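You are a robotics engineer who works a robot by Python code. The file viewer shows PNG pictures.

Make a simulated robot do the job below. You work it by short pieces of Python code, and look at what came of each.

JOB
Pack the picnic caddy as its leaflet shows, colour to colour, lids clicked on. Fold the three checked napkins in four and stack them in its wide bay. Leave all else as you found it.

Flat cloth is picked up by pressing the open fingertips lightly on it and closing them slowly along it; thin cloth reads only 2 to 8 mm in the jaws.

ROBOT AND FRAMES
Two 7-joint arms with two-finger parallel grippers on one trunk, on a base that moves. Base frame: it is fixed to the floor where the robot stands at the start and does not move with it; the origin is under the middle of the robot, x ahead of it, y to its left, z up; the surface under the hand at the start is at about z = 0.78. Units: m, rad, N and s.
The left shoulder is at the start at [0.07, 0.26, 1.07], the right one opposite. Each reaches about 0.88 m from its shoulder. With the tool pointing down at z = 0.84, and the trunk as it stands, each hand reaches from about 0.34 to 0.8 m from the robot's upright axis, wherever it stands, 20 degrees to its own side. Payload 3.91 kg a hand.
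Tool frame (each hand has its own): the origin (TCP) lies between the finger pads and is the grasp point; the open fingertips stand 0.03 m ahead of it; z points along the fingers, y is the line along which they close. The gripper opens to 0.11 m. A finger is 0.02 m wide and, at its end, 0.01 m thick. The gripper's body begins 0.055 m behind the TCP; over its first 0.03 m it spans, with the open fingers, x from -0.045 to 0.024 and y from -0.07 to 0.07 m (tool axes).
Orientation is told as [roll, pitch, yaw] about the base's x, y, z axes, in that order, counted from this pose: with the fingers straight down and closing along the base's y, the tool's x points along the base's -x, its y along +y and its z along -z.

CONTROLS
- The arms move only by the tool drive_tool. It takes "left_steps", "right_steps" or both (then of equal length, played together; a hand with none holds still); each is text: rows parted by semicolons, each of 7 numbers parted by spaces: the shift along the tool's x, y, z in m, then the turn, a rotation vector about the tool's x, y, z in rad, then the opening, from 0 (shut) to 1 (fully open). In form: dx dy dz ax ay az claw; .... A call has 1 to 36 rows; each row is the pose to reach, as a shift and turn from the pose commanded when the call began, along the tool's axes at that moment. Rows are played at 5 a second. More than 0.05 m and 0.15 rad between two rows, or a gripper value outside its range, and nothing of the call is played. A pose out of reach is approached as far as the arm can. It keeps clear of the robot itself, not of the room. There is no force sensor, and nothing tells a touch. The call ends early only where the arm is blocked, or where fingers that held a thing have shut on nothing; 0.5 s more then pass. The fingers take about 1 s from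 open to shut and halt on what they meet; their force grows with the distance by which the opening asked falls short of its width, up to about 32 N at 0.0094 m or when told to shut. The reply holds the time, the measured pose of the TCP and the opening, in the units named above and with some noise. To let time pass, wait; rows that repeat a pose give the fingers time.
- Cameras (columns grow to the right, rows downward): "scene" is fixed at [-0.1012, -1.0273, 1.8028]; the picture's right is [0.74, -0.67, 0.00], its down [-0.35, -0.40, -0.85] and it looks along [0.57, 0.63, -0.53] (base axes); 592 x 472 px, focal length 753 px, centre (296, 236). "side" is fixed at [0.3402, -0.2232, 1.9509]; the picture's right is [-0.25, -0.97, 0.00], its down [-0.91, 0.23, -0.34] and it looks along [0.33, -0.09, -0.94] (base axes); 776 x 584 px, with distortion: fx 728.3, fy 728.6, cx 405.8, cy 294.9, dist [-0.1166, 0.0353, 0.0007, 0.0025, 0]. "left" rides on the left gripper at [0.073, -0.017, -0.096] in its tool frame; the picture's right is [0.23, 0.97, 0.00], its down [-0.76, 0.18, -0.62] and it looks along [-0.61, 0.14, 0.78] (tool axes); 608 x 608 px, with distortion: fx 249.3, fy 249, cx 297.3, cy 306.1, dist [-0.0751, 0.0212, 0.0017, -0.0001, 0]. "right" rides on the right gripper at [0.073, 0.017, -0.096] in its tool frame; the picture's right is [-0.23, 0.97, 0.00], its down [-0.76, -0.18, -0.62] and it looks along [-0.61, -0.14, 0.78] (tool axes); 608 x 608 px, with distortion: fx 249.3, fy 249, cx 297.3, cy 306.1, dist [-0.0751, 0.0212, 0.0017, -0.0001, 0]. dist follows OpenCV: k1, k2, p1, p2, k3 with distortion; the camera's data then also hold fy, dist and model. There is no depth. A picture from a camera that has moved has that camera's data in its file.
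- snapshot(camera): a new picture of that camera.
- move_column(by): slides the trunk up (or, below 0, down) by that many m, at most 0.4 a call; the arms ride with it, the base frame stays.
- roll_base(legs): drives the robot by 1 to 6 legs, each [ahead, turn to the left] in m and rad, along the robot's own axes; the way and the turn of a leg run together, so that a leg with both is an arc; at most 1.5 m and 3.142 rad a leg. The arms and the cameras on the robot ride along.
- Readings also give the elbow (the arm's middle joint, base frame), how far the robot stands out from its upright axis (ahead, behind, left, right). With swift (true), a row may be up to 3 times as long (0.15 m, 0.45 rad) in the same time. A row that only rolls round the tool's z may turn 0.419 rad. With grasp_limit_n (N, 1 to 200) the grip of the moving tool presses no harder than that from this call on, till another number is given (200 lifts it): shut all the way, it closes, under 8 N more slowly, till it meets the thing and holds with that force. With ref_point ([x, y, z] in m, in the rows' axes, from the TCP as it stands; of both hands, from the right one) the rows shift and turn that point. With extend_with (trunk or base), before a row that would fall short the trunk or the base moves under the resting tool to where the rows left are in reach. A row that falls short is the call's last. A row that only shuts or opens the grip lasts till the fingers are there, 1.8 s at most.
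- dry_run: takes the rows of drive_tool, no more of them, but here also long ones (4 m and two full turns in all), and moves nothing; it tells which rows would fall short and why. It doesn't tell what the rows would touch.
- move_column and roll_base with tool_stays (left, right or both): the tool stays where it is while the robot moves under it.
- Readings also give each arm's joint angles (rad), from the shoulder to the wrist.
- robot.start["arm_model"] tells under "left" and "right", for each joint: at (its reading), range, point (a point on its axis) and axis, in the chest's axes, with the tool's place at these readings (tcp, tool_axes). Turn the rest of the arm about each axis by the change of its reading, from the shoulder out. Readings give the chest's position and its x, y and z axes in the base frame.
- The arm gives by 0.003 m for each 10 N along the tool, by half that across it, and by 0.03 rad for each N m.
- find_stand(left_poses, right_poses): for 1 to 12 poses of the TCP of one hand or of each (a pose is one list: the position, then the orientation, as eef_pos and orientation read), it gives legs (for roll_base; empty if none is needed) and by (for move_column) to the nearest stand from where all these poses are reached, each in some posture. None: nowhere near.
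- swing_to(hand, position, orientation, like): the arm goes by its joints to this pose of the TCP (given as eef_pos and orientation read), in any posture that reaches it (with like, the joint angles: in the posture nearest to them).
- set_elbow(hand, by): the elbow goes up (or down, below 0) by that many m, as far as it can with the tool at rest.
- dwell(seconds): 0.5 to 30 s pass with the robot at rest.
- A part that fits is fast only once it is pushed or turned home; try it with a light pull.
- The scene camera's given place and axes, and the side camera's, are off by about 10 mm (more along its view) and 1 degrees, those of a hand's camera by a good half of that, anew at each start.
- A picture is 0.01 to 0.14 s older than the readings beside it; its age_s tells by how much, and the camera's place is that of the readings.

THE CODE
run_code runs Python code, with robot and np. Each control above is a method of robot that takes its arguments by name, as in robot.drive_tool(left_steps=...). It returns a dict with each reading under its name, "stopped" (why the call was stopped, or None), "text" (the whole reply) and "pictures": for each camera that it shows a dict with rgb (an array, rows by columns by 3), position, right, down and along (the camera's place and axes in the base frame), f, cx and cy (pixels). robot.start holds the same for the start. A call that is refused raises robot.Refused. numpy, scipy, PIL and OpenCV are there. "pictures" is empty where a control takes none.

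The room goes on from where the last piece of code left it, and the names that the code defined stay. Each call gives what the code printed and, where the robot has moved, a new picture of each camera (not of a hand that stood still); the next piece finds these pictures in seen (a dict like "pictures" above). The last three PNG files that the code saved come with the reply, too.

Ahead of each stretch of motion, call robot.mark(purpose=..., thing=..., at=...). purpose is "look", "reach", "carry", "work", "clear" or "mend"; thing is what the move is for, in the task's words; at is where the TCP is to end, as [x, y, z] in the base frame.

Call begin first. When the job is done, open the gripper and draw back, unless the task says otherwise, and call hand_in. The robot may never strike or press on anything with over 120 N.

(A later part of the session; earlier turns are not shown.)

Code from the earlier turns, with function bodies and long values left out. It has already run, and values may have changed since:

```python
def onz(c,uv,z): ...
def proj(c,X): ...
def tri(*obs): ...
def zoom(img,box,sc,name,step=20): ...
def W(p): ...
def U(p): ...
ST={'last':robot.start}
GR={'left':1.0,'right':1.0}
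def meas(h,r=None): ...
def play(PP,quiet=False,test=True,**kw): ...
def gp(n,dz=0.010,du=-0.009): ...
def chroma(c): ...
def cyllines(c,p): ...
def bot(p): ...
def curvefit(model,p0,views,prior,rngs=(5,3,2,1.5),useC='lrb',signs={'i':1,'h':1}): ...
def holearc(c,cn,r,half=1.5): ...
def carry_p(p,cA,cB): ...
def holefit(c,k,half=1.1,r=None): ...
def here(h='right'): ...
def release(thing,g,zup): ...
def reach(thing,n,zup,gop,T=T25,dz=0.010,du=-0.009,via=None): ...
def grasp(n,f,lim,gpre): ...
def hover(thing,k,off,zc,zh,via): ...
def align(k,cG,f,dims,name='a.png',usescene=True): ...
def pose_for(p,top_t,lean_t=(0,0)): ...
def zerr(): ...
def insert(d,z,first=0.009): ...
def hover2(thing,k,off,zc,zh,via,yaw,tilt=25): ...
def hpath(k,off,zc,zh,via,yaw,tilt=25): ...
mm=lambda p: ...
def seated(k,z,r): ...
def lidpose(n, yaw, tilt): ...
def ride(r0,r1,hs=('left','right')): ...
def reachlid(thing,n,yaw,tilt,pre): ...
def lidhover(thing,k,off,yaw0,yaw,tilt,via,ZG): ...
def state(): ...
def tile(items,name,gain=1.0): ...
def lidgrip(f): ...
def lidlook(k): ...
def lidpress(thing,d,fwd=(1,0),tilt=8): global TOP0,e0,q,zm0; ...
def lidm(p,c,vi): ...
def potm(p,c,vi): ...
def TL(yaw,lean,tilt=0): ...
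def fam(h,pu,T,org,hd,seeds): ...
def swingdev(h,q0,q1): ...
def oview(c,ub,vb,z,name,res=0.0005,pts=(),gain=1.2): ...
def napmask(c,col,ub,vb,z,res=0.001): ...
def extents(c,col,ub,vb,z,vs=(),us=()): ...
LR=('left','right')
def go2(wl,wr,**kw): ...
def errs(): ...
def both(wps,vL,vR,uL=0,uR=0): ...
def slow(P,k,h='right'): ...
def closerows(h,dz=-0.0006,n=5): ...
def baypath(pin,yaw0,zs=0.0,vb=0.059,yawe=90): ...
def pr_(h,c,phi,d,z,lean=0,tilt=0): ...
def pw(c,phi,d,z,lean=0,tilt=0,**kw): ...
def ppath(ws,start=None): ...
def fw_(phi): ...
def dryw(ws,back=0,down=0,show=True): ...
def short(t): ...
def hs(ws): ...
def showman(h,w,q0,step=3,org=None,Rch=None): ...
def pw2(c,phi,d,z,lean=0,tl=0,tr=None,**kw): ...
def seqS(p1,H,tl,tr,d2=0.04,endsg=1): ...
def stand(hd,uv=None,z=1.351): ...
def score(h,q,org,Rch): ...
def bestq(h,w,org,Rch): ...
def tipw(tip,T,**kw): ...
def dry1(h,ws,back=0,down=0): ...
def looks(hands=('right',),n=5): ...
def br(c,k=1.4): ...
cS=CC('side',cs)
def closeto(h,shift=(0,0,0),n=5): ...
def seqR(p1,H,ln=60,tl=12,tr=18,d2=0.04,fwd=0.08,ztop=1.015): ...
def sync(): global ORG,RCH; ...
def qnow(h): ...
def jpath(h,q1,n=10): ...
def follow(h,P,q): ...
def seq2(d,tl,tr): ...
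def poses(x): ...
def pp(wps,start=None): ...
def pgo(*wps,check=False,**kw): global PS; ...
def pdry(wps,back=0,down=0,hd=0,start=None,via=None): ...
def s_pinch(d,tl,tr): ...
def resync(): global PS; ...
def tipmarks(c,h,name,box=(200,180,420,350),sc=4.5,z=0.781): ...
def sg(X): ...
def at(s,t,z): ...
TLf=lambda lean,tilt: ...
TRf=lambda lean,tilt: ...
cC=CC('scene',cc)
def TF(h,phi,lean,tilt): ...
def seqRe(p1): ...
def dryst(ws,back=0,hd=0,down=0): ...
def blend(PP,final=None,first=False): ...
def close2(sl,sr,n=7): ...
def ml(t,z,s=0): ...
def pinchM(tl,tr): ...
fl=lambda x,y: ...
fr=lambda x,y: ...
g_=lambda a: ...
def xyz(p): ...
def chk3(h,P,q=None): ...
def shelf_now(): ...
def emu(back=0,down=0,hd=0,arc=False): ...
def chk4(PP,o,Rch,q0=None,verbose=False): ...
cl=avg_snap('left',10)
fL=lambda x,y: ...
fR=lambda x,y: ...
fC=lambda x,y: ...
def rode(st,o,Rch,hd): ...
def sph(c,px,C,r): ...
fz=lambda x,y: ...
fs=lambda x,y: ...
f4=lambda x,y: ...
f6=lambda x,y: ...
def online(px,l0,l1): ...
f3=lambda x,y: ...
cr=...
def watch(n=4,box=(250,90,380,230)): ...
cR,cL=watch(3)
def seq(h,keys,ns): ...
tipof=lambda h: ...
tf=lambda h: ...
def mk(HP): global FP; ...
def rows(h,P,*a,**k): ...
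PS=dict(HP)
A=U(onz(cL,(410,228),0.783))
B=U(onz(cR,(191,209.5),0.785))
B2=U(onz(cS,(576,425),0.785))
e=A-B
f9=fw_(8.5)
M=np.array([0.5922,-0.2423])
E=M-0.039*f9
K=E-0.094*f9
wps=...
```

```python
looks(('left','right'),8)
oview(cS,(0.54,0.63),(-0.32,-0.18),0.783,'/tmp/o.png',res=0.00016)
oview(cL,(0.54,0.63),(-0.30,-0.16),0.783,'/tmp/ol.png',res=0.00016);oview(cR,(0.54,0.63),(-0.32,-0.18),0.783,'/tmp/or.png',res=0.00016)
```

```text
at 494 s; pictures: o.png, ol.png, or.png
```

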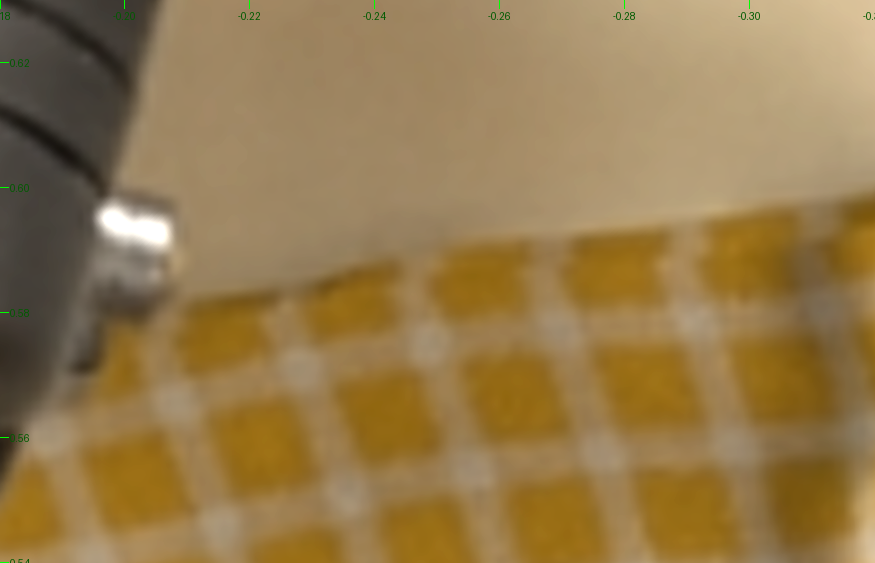

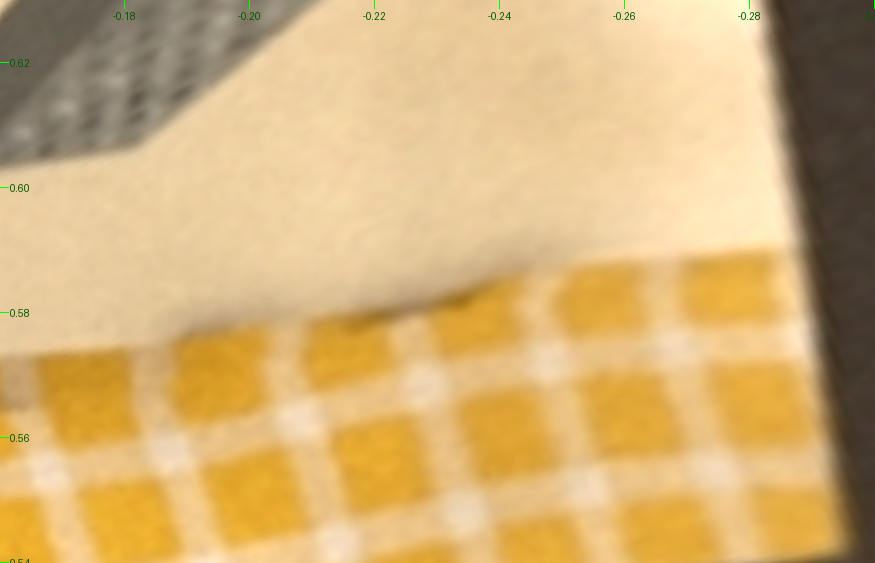

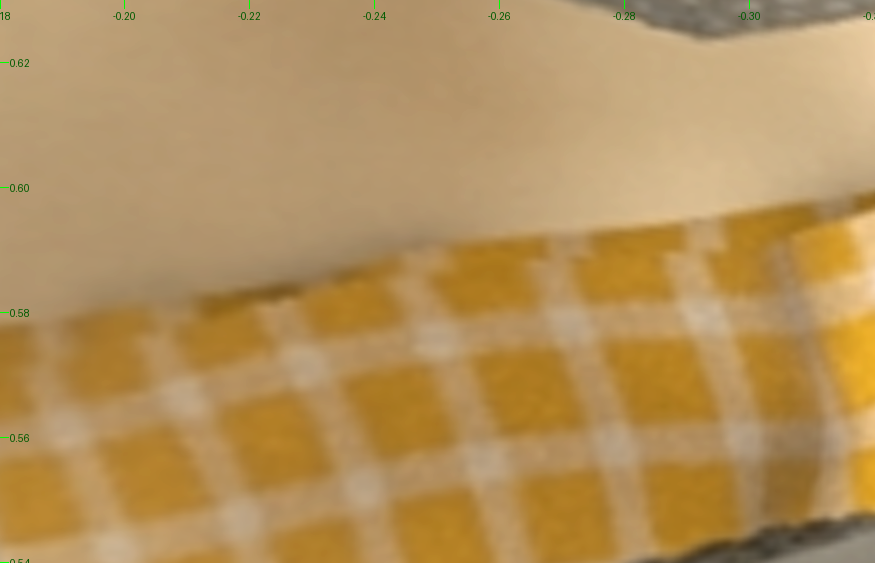

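```python
cH=np.array([0.529,-0.254])
wps=[dict(c=(0.545,-0.25),phi=-35,d=0.075,z=0.865,tl=8,tr=6,g=0.056,r=0.5),dict(c=cH,phi=-80.3,d=0.049,z=0.83,tl=24,tr=13,r=0.3),dict(z=0.783)]
for dn in (0,0.07,0.14):
    print(dn,pdry(wps,down=dn))
PP,st=pp(wps)
for dn in (0,0.14):
    o,Rch=emu(down=dn); chk4(PP,o,Rch)
print('lid',tri((cS,(499.5,332)),(cC,(384,425))))
print(U(tri((cS,(499.5,332)),(cC,(384,425)))[0]),U(tri((cS,(455.5,331)),(cC,(364,400)))[0]))
```

```text
0 (19/19) OK
0.07 (19/19) OK
0.14 (19/19) OK
left bad [] margin 0.03 shelf 0.028 at 12/19
right bad [] margin 0.37 shelf 0.088 at 0/19
left bad [] margin 0.35 shelf 0.038 at 13/19
right bad [] margin 0.19 shelf 0.100 at 0/19
lid (array([ 0.6255, -0.4516,  0.8486]), [0.0001, 0.0001])
[ 0.7361 -0.2308  0.8486] [ 0.7344 -0.1619  0.8457]
at 494 s; pictures: scene, side
```

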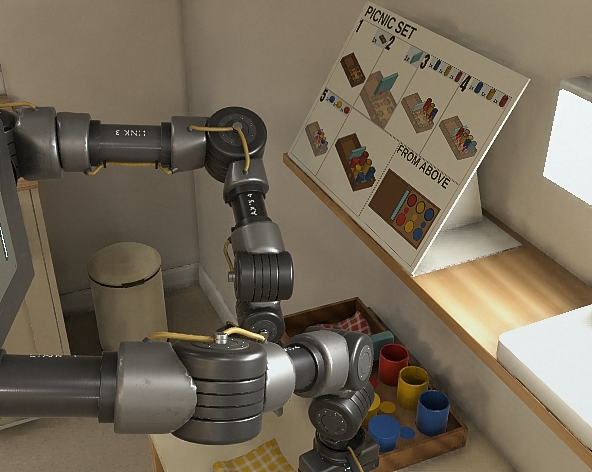

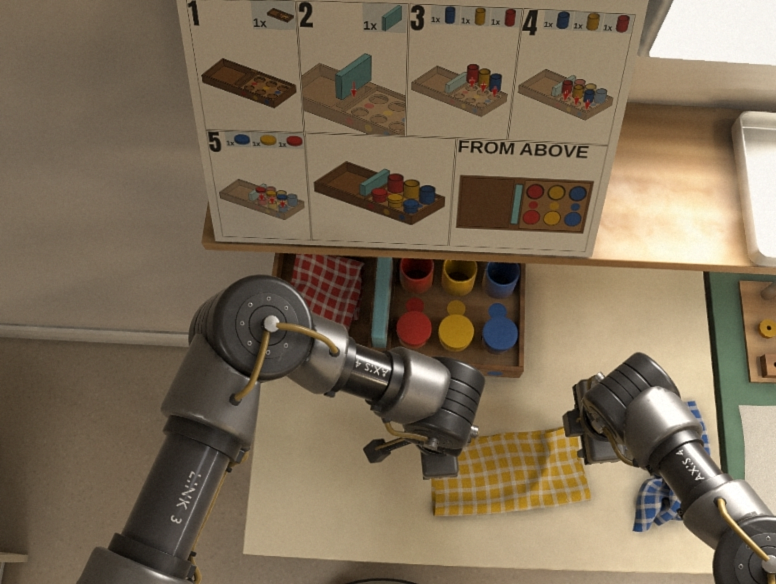

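```python
robot.mark(purpose='reach',thing='yellow napkin: second fold',at=list(W([0.529,-0.254,0.83])))
r=robot.move_column(by=-0.14,tool_stays='both'); ST['last']=r; print(r['stopped'])
g0=PS['g']; resync(); PS['g']=g0
for h in LR: GR[h]=g0/0.11
wps=[dict(c=(0.545,-0.25),phi=-35,d=0.075,z=0.86,tl=8,tr=6,lean=0,g=0.056,r=0.5),dict(c=cH,phi=-80.3,d=0.049,z=0.825,tl=24,tr=13,r=0.3),dict(z=0.803,s=0.012)]
r=pgo(*wps,check=True); print(shelf_now())
looks(('left','right'),6)
zoom(cl['rgb'],(200,190,440,350),4,'/tmp/zl.png'); zoom(cr['rgb'],(180,190,420,350),4,'/tmp/zr.png')
```

```text
None
{'u': 0.566, 'v': -0.2464, 'phi': 8.6568, 'd': 0.1105, 'z': 0.8517, 'lean': 0.0286, 'tl': 0.1718, 'tr': 0.1146, 'g': 0.05} res 0.0002
rows 19 bad [] margin 0.36 shelf 0.040 elbow z 1.17
rows 19 bad [] margin 0.20 shelf 0.100 elbow z 1.18
dry(19): every row is in reach
t 501.2 stopped None chest [ 0.0554 -0.0692  1.1617] base [0.0316, -0.0846, -0.701]
  left uvz [ 0.5888 -0.2433  0.8293] yaw/tilt/roll [-170.49   24.12   -0.11] gap 0.0556 q [1.688, -0.051, -2.321, 1.07, -0.806, 0.853, 0.274] elb [ 0.5512 -0.0315  1.185 ] ('err', array([-0.0005,  0.0004, -0.0011]))
  right uvz [ 0.4744 -0.2635  0.8312] yaw/tilt/roll [ 9.6  12.89 -0.29] gap 0.0558 q [1.564, 0.124, -1.826, 1.895, -1.251, -0.298, 2.77] elb [ 0.3699 -0.4934  1.152 ] ('err', array([ 0.0003, -0.0001, -0.001 ]))
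["left joints allow a turn about the tool's z of: [3.491, -3.142]", "right joints allow a turn about the tool's z of: [0.175, -5.934]"]
{'left': 0.065, 'right': 0.226}
at 501 s; pictures: scene, right, left, side, zl.png, zr.png
```

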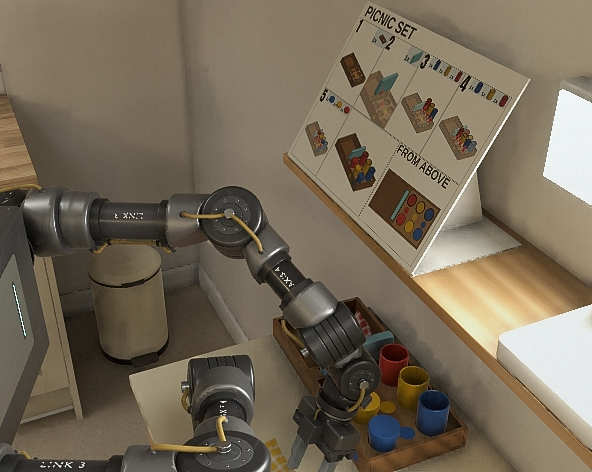

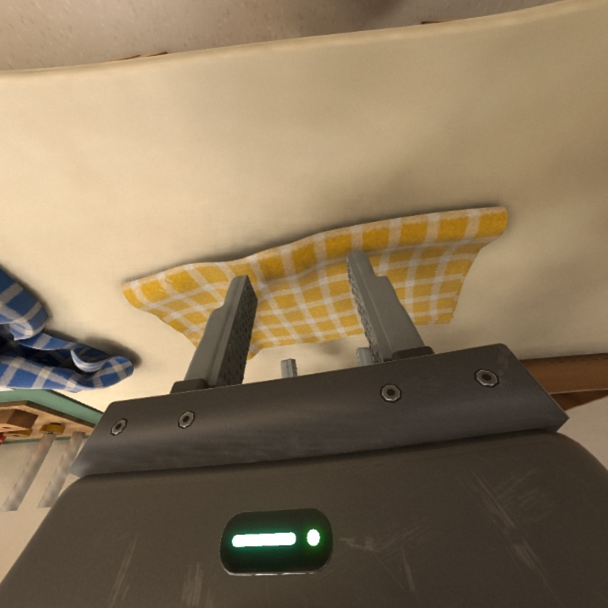

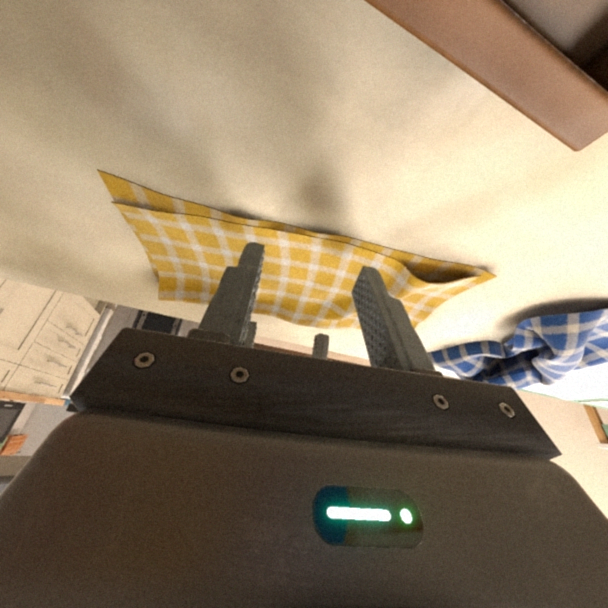

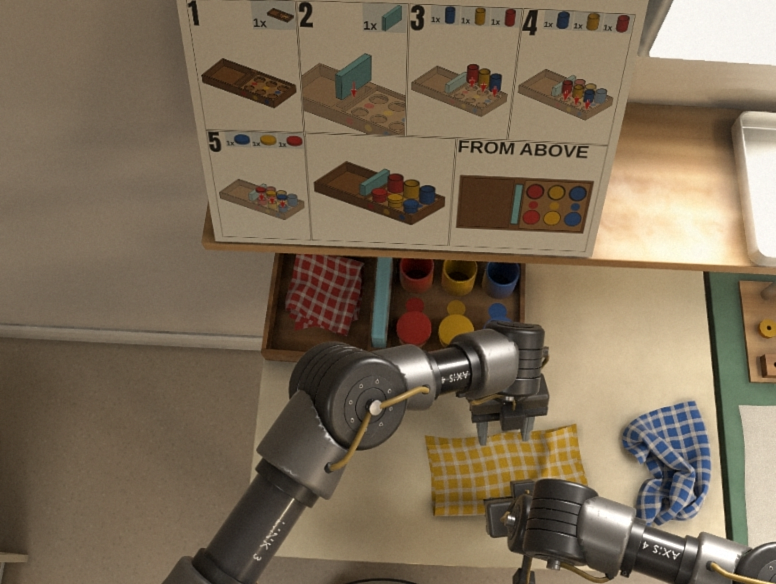

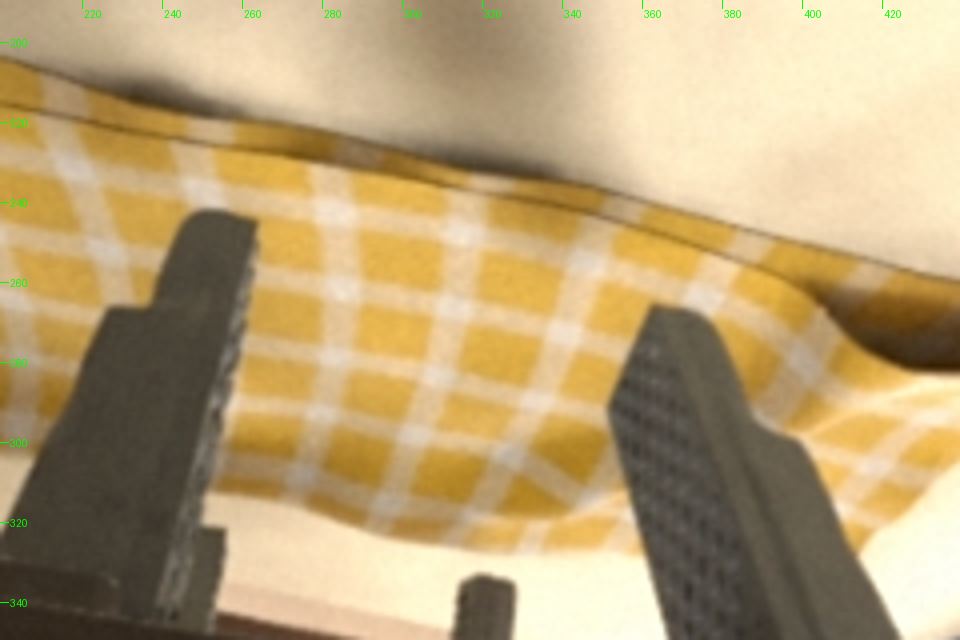

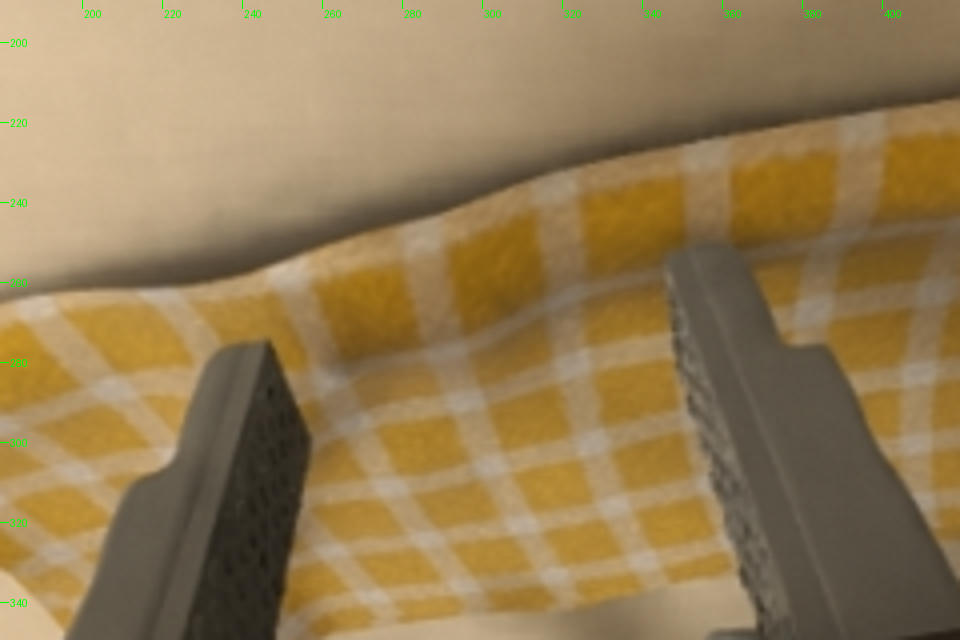

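```python
fq=fw_(9.7); lq=np.array([-fq[1],fq[0]]); FL=lambda p:np.array([p[:2]@fq,p[:2]@lq,p[2]])
low=[(200,204),(220,212),(250,218.5),(280,221),(300,227),(320,232),(345,235.5),(372,243),(400,250),(430,257)]
up=[(200,215),(220,219),(250,225.5),(280,230),(300,233),(320,237),(345,242),(372,251),(395,259)]
for p in low: print('low',p,FL(U(onz(cL,p,0.781))).round(4))
for p in up: print('up',p,FL(U(onz(cL,p,0.7828))).round(4))
for h,c in (('left',cL),('right',cR)):
    p,R=meas(h); g=ST['last'][h+'_finger_gap']
    for s in (-1,1):
        for y in (g/2,g/2+0.01):
            X=p+R@np.array([0.01,s*y,0.03]); print(h,s,FL(U(X)).round(4),proj(c,X))
for p in [(200,262),(240,258),(270,247),(300,238),(330,229),(360,223),(400,217)]: print('crease',p,FL(U(onz(cR,p,0.785))).round(4))
for nm,c,p,z in (('A',cL,(98,170),0.781),('A up',cL,(112,203),0.783),('B',cL,(497,276),0.783),('Kl',cR,(506,208),0.784),('Kr',cR,(123,286),0.784)): print(nm,FL(U(onz(c,p,z))).round(4))
print(FL(tipof('left')),FL(tipof('right')))
```

```text
low (200, 204) [ 0.537  -0.2693  0.781 ]
low (220, 212) [ 0.534  -0.2804  0.781 ]
low (250, 218.5) [ 0.5337 -0.2978  0.781 ]
low (280, 221) [ 0.5367 -0.3151  0.781 ]
low (300, 227) [ 0.5354 -0.3272  0.781 ]
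low (320, 232) [ 0.5349 -0.3395  0.781 ]
low (345, 235.5) [ 0.5366 -0.3545  0.781 ]
low (372, 243) [ 0.5356 -0.3723  0.781 ]
low (400, 250) [ 0.5353 -0.3912  0.781 ]
low (430, 257) [ 0.5355 -0.4123  0.781 ]
up (200, 215) [ 0.5303 -0.2689  0.7828]
up (220, 219) [ 0.5303 -0.2806  0.7828]
up (250, 225.5) [ 0.53   -0.2982  0.7828]
up (280, 230) [ 0.5314 -0.3161  0.7828]
up (300, 233) [ 0.5324 -0.328   0.7828]
up (320, 237) [ 0.5327 -0.3402  0.7828]
up (345, 242) [ 0.5332 -0.3558  0.7828]
up (372, 251) [ 0.5308 -0.3745  0.7828]
up (395, 259) [ 0.5284 -0.3916  0.7828]
left -1 [ 0.5364 -0.3112  0.7979] [268.5337 241.8458]
left -1 [ 0.5365 -0.3012  0.7979] [250.2149 238.1055]
left 1 [ 0.5362 -0.3668  0.7978] [364.8546 262.3822]
left 1 [ 0.5361 -0.3768  0.7978] [380.9541 265.9565]
right -1 [ 0.4201 -0.3677  0.7999] [247.2244 273.    ]
right -1 [ 0.42   -0.3777  0.7999] [231.0784 276.5534]
right 1 [ 0.4202 -0.3119  0.7996] [343.9224 252.391 ]
right 1 [ 0.4202 -0.3019  0.7995] [362.1934 248.625 ]
crease (200, 262) [ 0.4157 -0.3986  0.785 ]
crease (240, 258) [ 0.4197 -0.3735  0.785 ]
crease (270, 247) [ 0.4167 -0.3532  0.785 ]
crease (300, 238) [ 0.4152 -0.3345  0.785 ]
crease (330, 229) [ 0.4136 -0.3167  0.785 ]
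crease (360, 223) [ 0.4139 -0.2997  0.785 ]
crease (400, 217) [ 0.4155 -0.2773  0.785 ]
A [ 0.5466 -0.2176  0.781 ]
A up [ 0.5265 -0.2169  0.783 ]
B [ 0.5354 -0.4638  0.783 ]
Kl [ 0.4246 -0.2155  0.784 ]
Kr [ 0.4205 -0.4611  0.784 ]
[ 0.5276 -0.3395  0.803 ] [ 0.4296 -0.3395  0.803 ]
at 501 s; pictures: none, as the robot has not moved
```

```python
def pf(f,l,z): return np.r_[fq*f+lq*l,z]
TLq=TF('left',-80.3,0,24); TRq=TF('right',-80.3,0,13)
robot.mark(purpose='reach',thing='yellow napkin: second fold',at=list(W(pf(0.48,-0.3395,0.81))))
r=go2([tipw(pf(0.5276,-0.3395,0.7895),TLq,v=0.006)],[tipw(pf(0.431,-0.3390,0.7895),TRq,v=0.006)])
looks(('left','right'),6)
zoom(cl['rgb'],(200,190,440,350),4,'/tmp/zl.png'); zoom(cr['rgb'],(180,190,420,350),4,'/tmp/zr.png')
for h,c in (('left',cL),('right',cR)):
    p,R=meas(h); g=ST['last'][h+'_finger_gap']
    for s in (-1,1):
        X=p+R@np.array([0.01,s*g/2,0.03]); X2=X.copy(); X2[2]=0.781; print(h,s,FL(U(X)).round(4),proj(c,X),proj(c,X2))
```

```text
dry(3): every row is in reach
t 502.1 stopped None chest [ 0.0555 -0.0696  1.1608] base [0.0316, -0.0846, -0.701]
  left uvz [ 0.5895 -0.2437  0.816 ] yaw/tilt/roll [-170.38   24.12   -0.11] gap 0.0556 q [1.663, -0.059, -2.332, 1.045, -0.798, 0.85, 0.267] elb [ 0.5502 -0.0349  1.174 ] ('err', array([ 0.0002, -0.    , -0.0009]))
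  right uvz [ 0.4751 -0.2632  0.818 ] yaw/tilt/roll [ 9.71 12.89 -0.29] gap 0.0558 q [1.552, 0.119, -1.855, 1.876, -1.222, -0.316, 2.752] elb [ 0.3702 -0.4912  1.145 ] ('err', array([-0.0002, -0.0005, -0.0007]))
["left joints allow a turn about the tool's z of: [3.491, -3.142]", "right joints allow a turn about the tool's z of: [0.175, -5.934]"]
left -1 [ 0.5369 -0.3117  0.7846] [268.5266 241.9946] [269.5645 237.1041]
left 1 [ 0.5368 -0.3673  0.7845] [364.8044 262.488 ] [364.6205 257.7209]
right -1 [ 0.4209 -0.3675  0.7867] [247.4312 273.0206] [248.1535 266.4191]
right 1 [ 0.4209 -0.3117  0.7864] [344.1647 252.3691] [342.4649 246.2738]
at 502 s; pictures: scene, right, left, side, zl.png, zr.png
```

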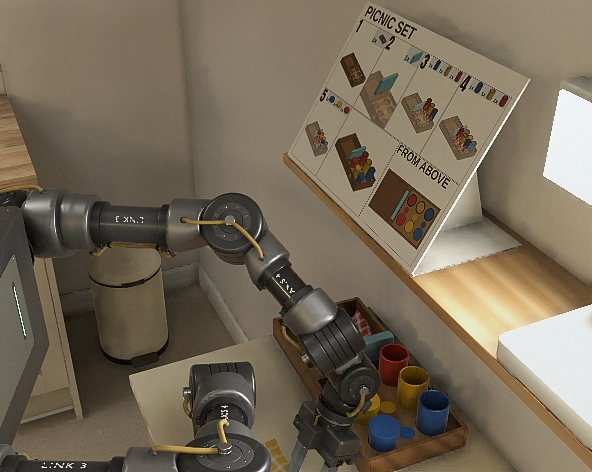

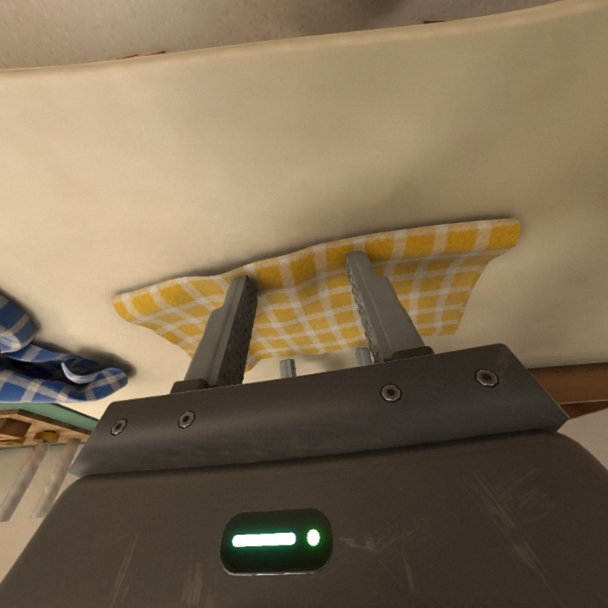

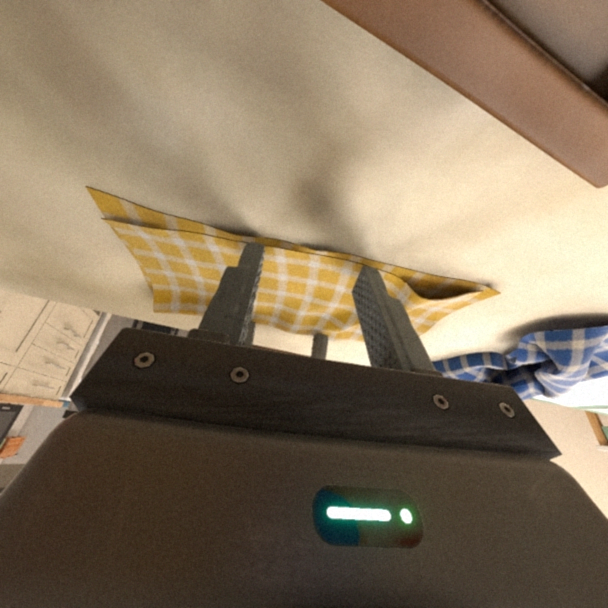

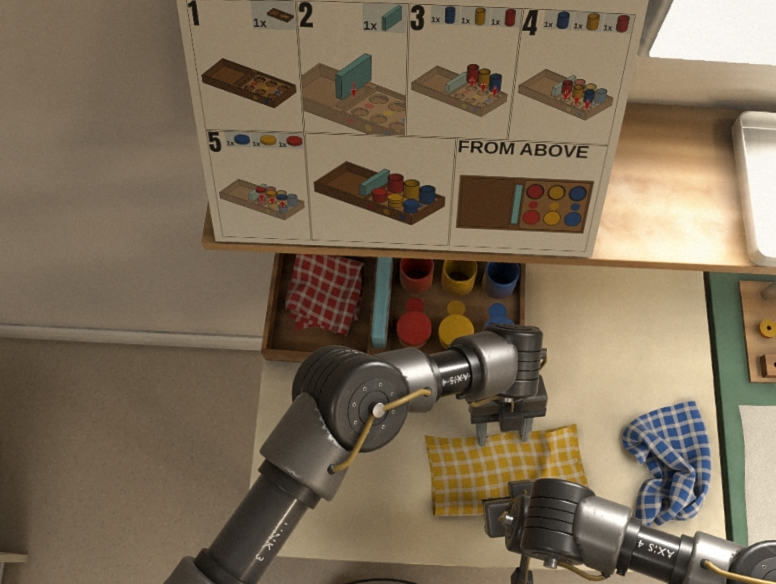

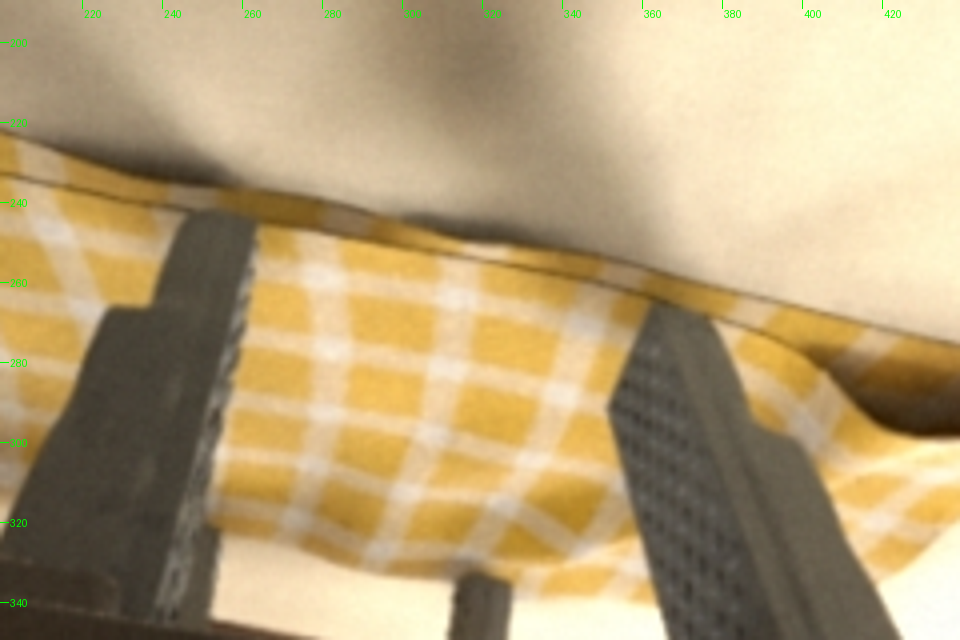

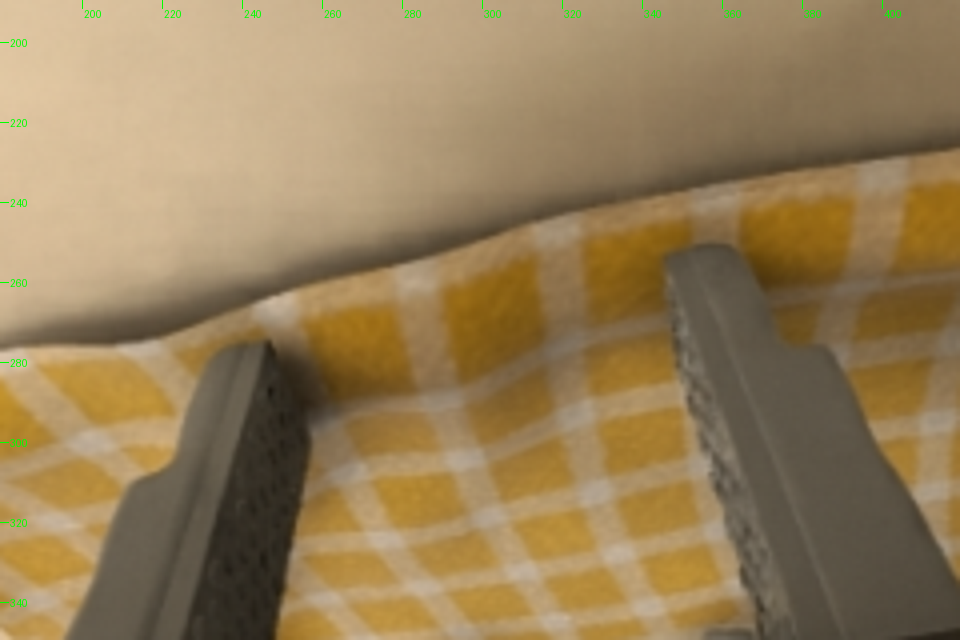

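```python
robot.mark(purpose='work',thing='yellow napkin: pinch mid-line',at=list(W(pf(0.48,-0.3395,0.812))))
pl=pf(0.5278,-0.3395,0.7838); pr=pf(0.4305,-0.3390,0.7828)
r=go2([tipw(pl,TLq,v=0.004,n=3),tipw(pl,TLq,n=1),tipw(pl,TLq,g=0.030,n=5)],[tipw(pr,TRq,v=0.004,n=3),tipw(pr,TRq,n=1),tipw(pr,TRq,g=0.030,n=5)],test=False)
looks(('left','right'),4)
zoom(cl['rgb'],(200,190,440,350),4,'/tmp/zl.png'); zoom(cr['rgb'],(180,190,420,350),4,'/tmp/zr.png')
```

```text
t 514.8 stopped None chest [ 0.0548 -0.0691  1.1608] base [0.0316, -0.0846, -0.701]
  left uvz [ 0.5894 -0.2436  0.8122] yaw/tilt/roll [-170.49   24.12    0.  ] gap 0.0304 q [1.653, -0.061, -2.335, 1.035, -0.794, 0.85, 0.262] elb [ 0.5493 -0.0352  1.171 ] ('err', array([-0.0001,  0.0001,  0.001 ]))
  right uvz [ 0.4741 -0.2621  0.8127] yaw/tilt/roll [ 9.6  13.12  0.  ] gap 0.0304 q [1.538, 0.12, -1.859, 1.871, -1.213, -0.33, 2.745] elb [ 0.3692 -0.4914  1.139 ] ('err', array([-0.0007,  0.0006,  0.0007]))
["left joints allow a turn about the tool's z of: [3.491, -3.316]", "right joints allow a turn about the tool's z of: [0.175, -5.934]"]
at 515 s; pictures: scene, right, left, side, zl.png, zr.png
```

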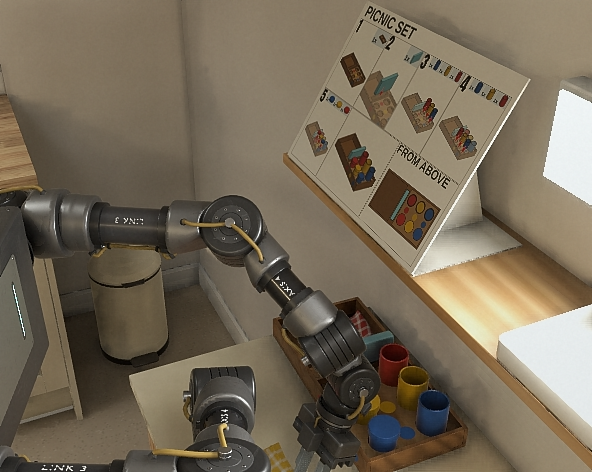

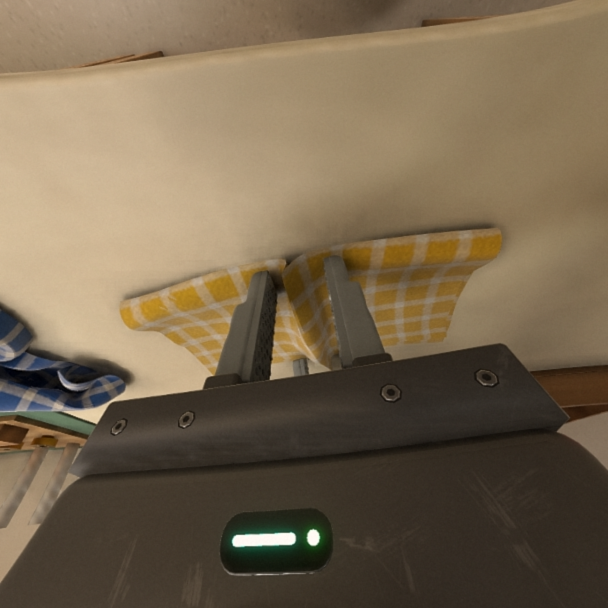

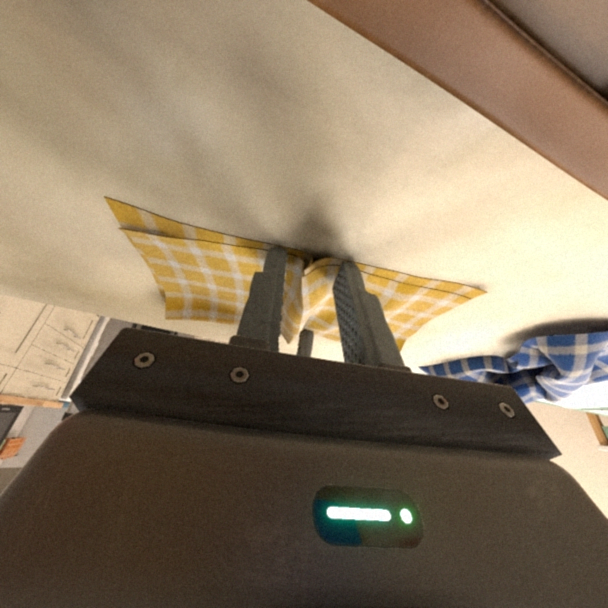

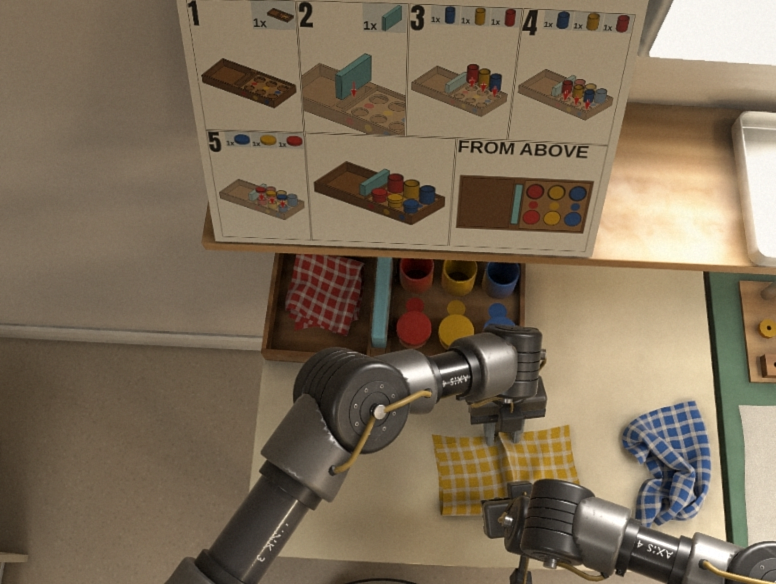

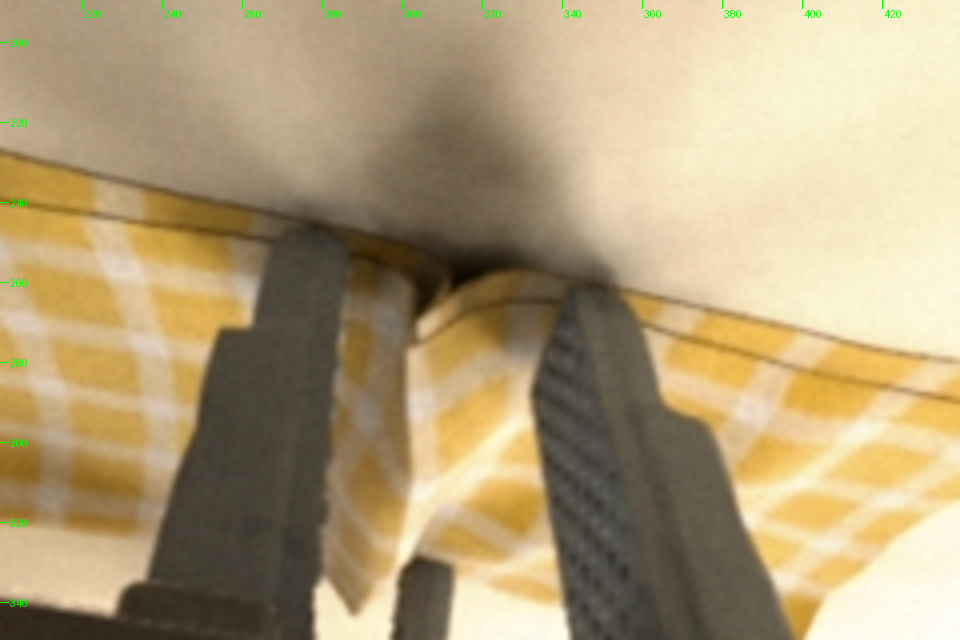

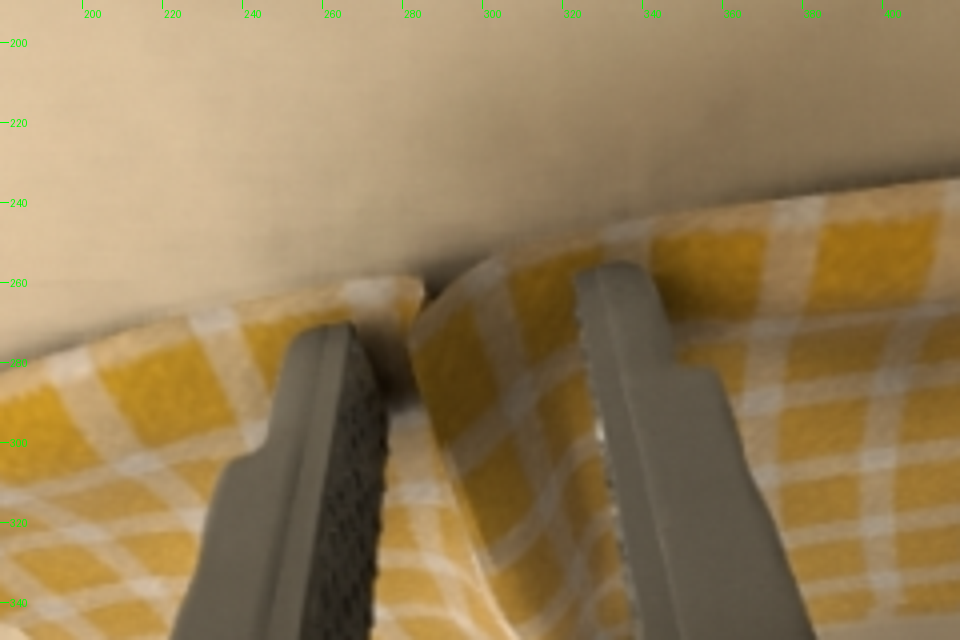

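```python
r=play({'left':closeto('left',(0,0,0),6),'right':closeto('right',(0,0,0),6)},test=False)
looks(('left','right'),4)
zoom(cl['rgb'],(200,190,440,350),4,'/tmp/zl.png'); zoom(cr['rgb'],(180,190,420,350),4,'/tmp/zr.png')
oview(cS,(0.42,0.66),(-0.42,-0.08),0.782,'/tmp/o.png',res=0.0004)
```

```text
t 517.8 stopped None chest [ 0.0544 -0.0687  1.1608] base [0.0316, -0.0846, -0.701]
  left uvz [ 0.5885 -0.2432  0.8122] yaw/tilt/roll [-170.38   24.01   -0.11] gap 0.0027 q [1.655, -0.063, -2.335, 1.037, -0.798, 0.848, 0.264] elb [ 0.5496 -0.0362  1.171 ] ('err', array([-0.001 ,  0.0005,  0.001 ]))
  right uvz [ 0.4744 -0.2621  0.8146] yaw/tilt/roll [ 9.54 13.18  0.11] gap 0.0075 q [1.539, 0.124, -1.855, 1.874, -1.213, -0.328, 2.744] elb [ 0.3695 -0.4925  1.14  ] ('err', array([-0.0004,  0.0006,  0.0026]))
["left joints allow a turn about the tool's z of: [3.491, -3.316]", "right joints allow a turn about the tool's z of: [0.175, -5.934]"]
at 518 s; pictures: scene, right, left, side, zl.png, zr.png, o.png
```

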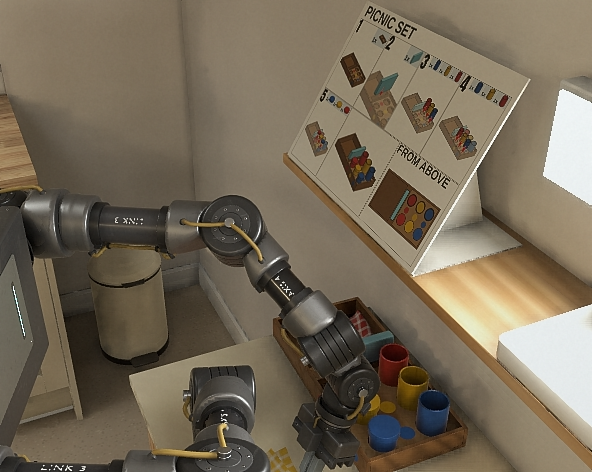

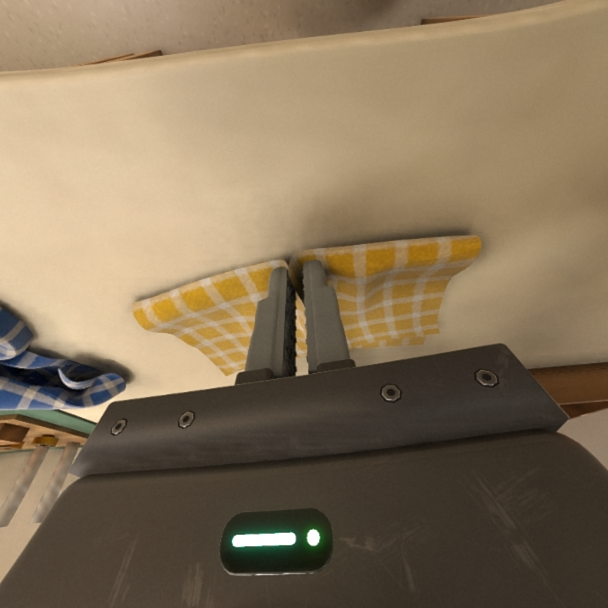

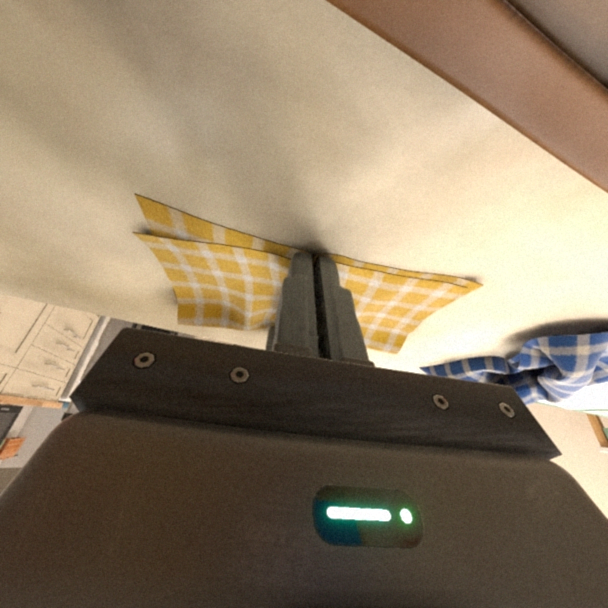

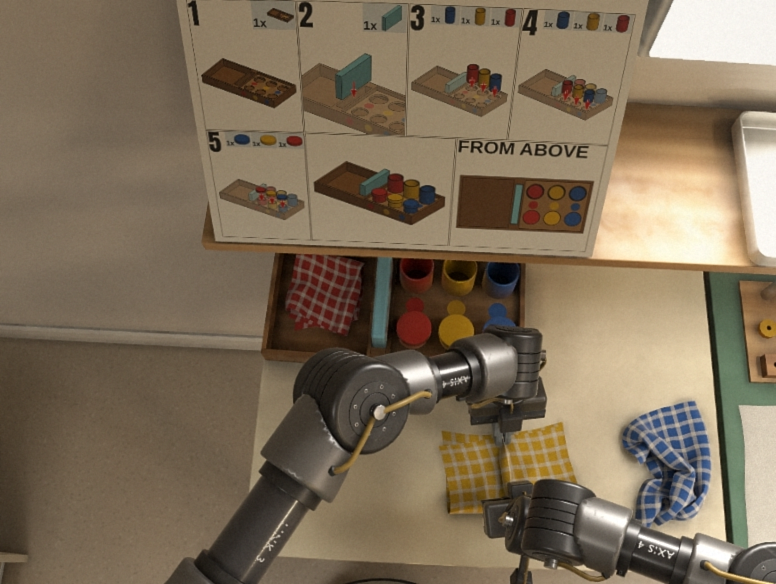

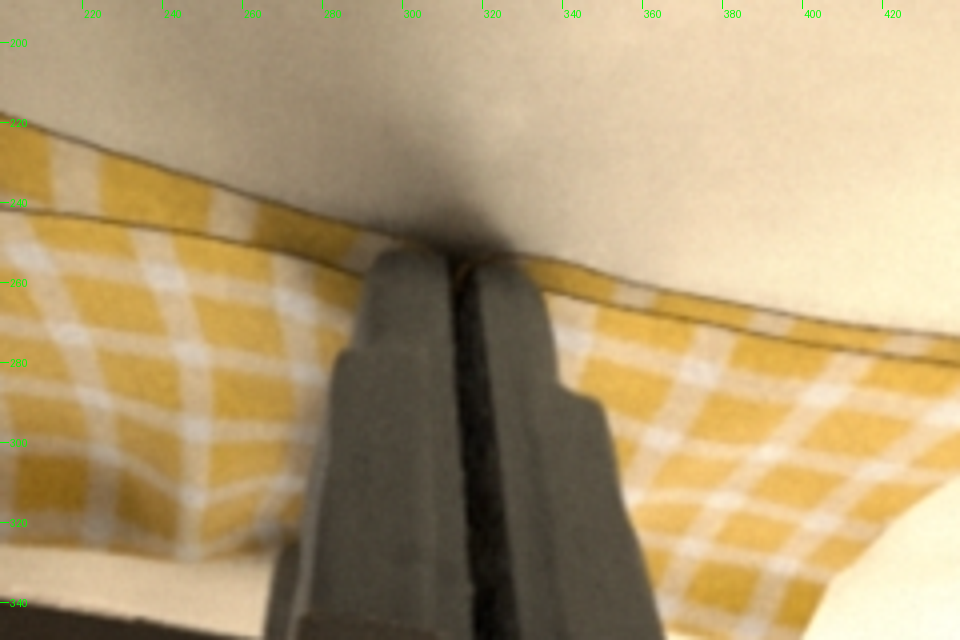

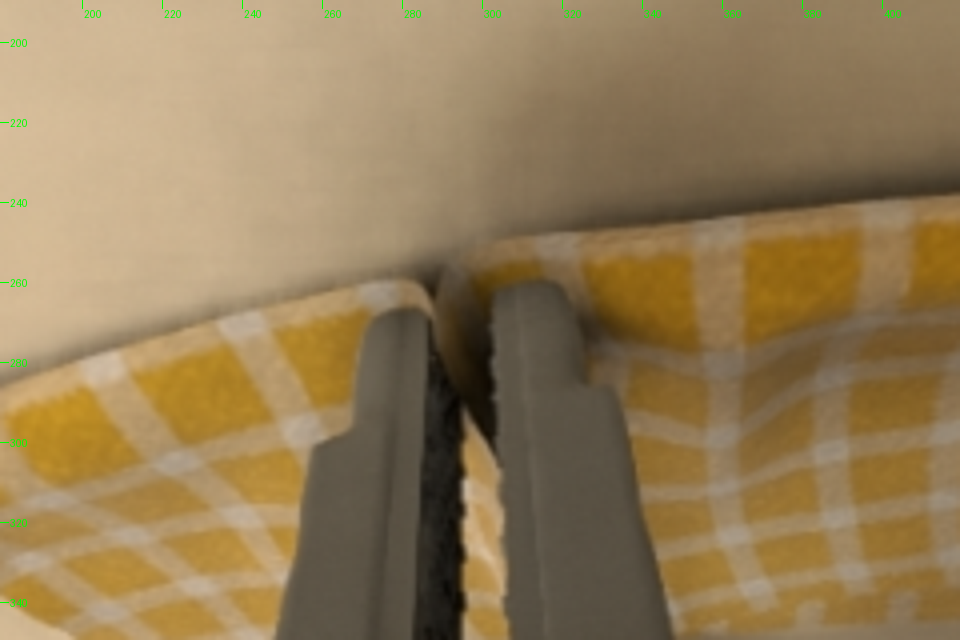

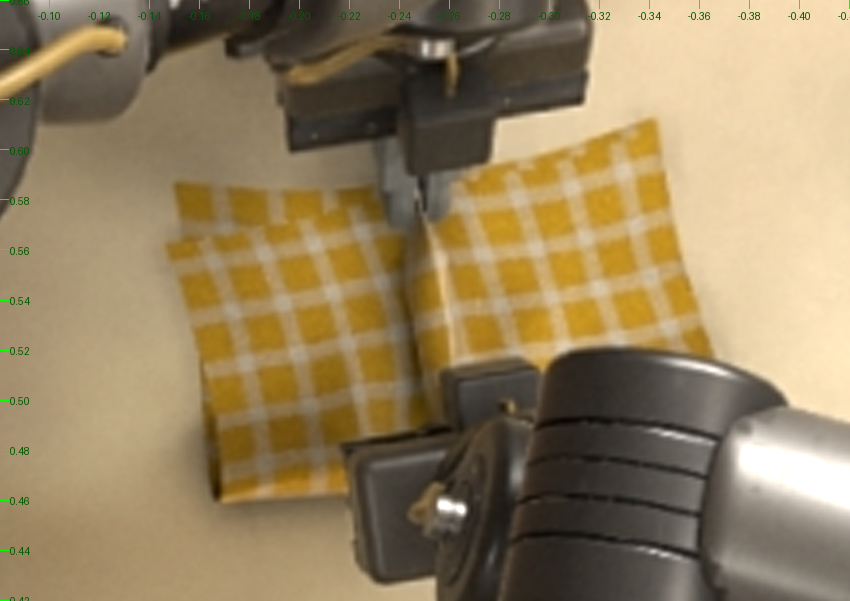

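```python
r=go2([tipw(pl+[0,0,0.001],TLq,g=0,n=2),tipw(pl+[0,0,0.001],TLq,n=3)],[tipw(pr+[0,0,0.003],TRq,g=0,n=2),tipw(pr+[0,0,0.003],TRq,n=3)],test=False)
looks(('left','right'),3)
zoom(cl['rgb'],(200,190,440,350),4,'/tmp/zl.png'); zoom(cr['rgb'],(180,190,420,350),4,'/tmp/zr.png')
```

```text
t 518.9 stopped None chest [ 0.0551 -0.0692  1.1608] base [0.0316, -0.0846, -0.701]
  left uvz [ 0.589  -0.2436  0.8123] yaw/tilt/roll [-170.38   24.01   -0.17] gap 0.0027 q [1.655, -0.063, -2.335, 1.037, -0.798, 0.848, 0.264] elb [ 0.5496 -0.0362  1.171 ] ('err', array([-0.0004,  0.0001,  0.0001]))
  right uvz [ 0.4745 -0.2634  0.8142] yaw/tilt/roll [ 9.54 13.12 -0.11] gap 0.0029 q [1.539, 0.122, -1.855, 1.874, -1.216, -0.328, 2.747] elb [ 0.3695 -0.4925  1.14  ] ('err', array([-0.0003, -0.0006, -0.0008]))
["left joints allow a turn about the tool's z of: [3.491, -3.142]", "right joints allow a turn about the tool's z of: [0.175, -5.934]"]
at 519 s; pictures: scene, right, side, zl.png, zr.png
```

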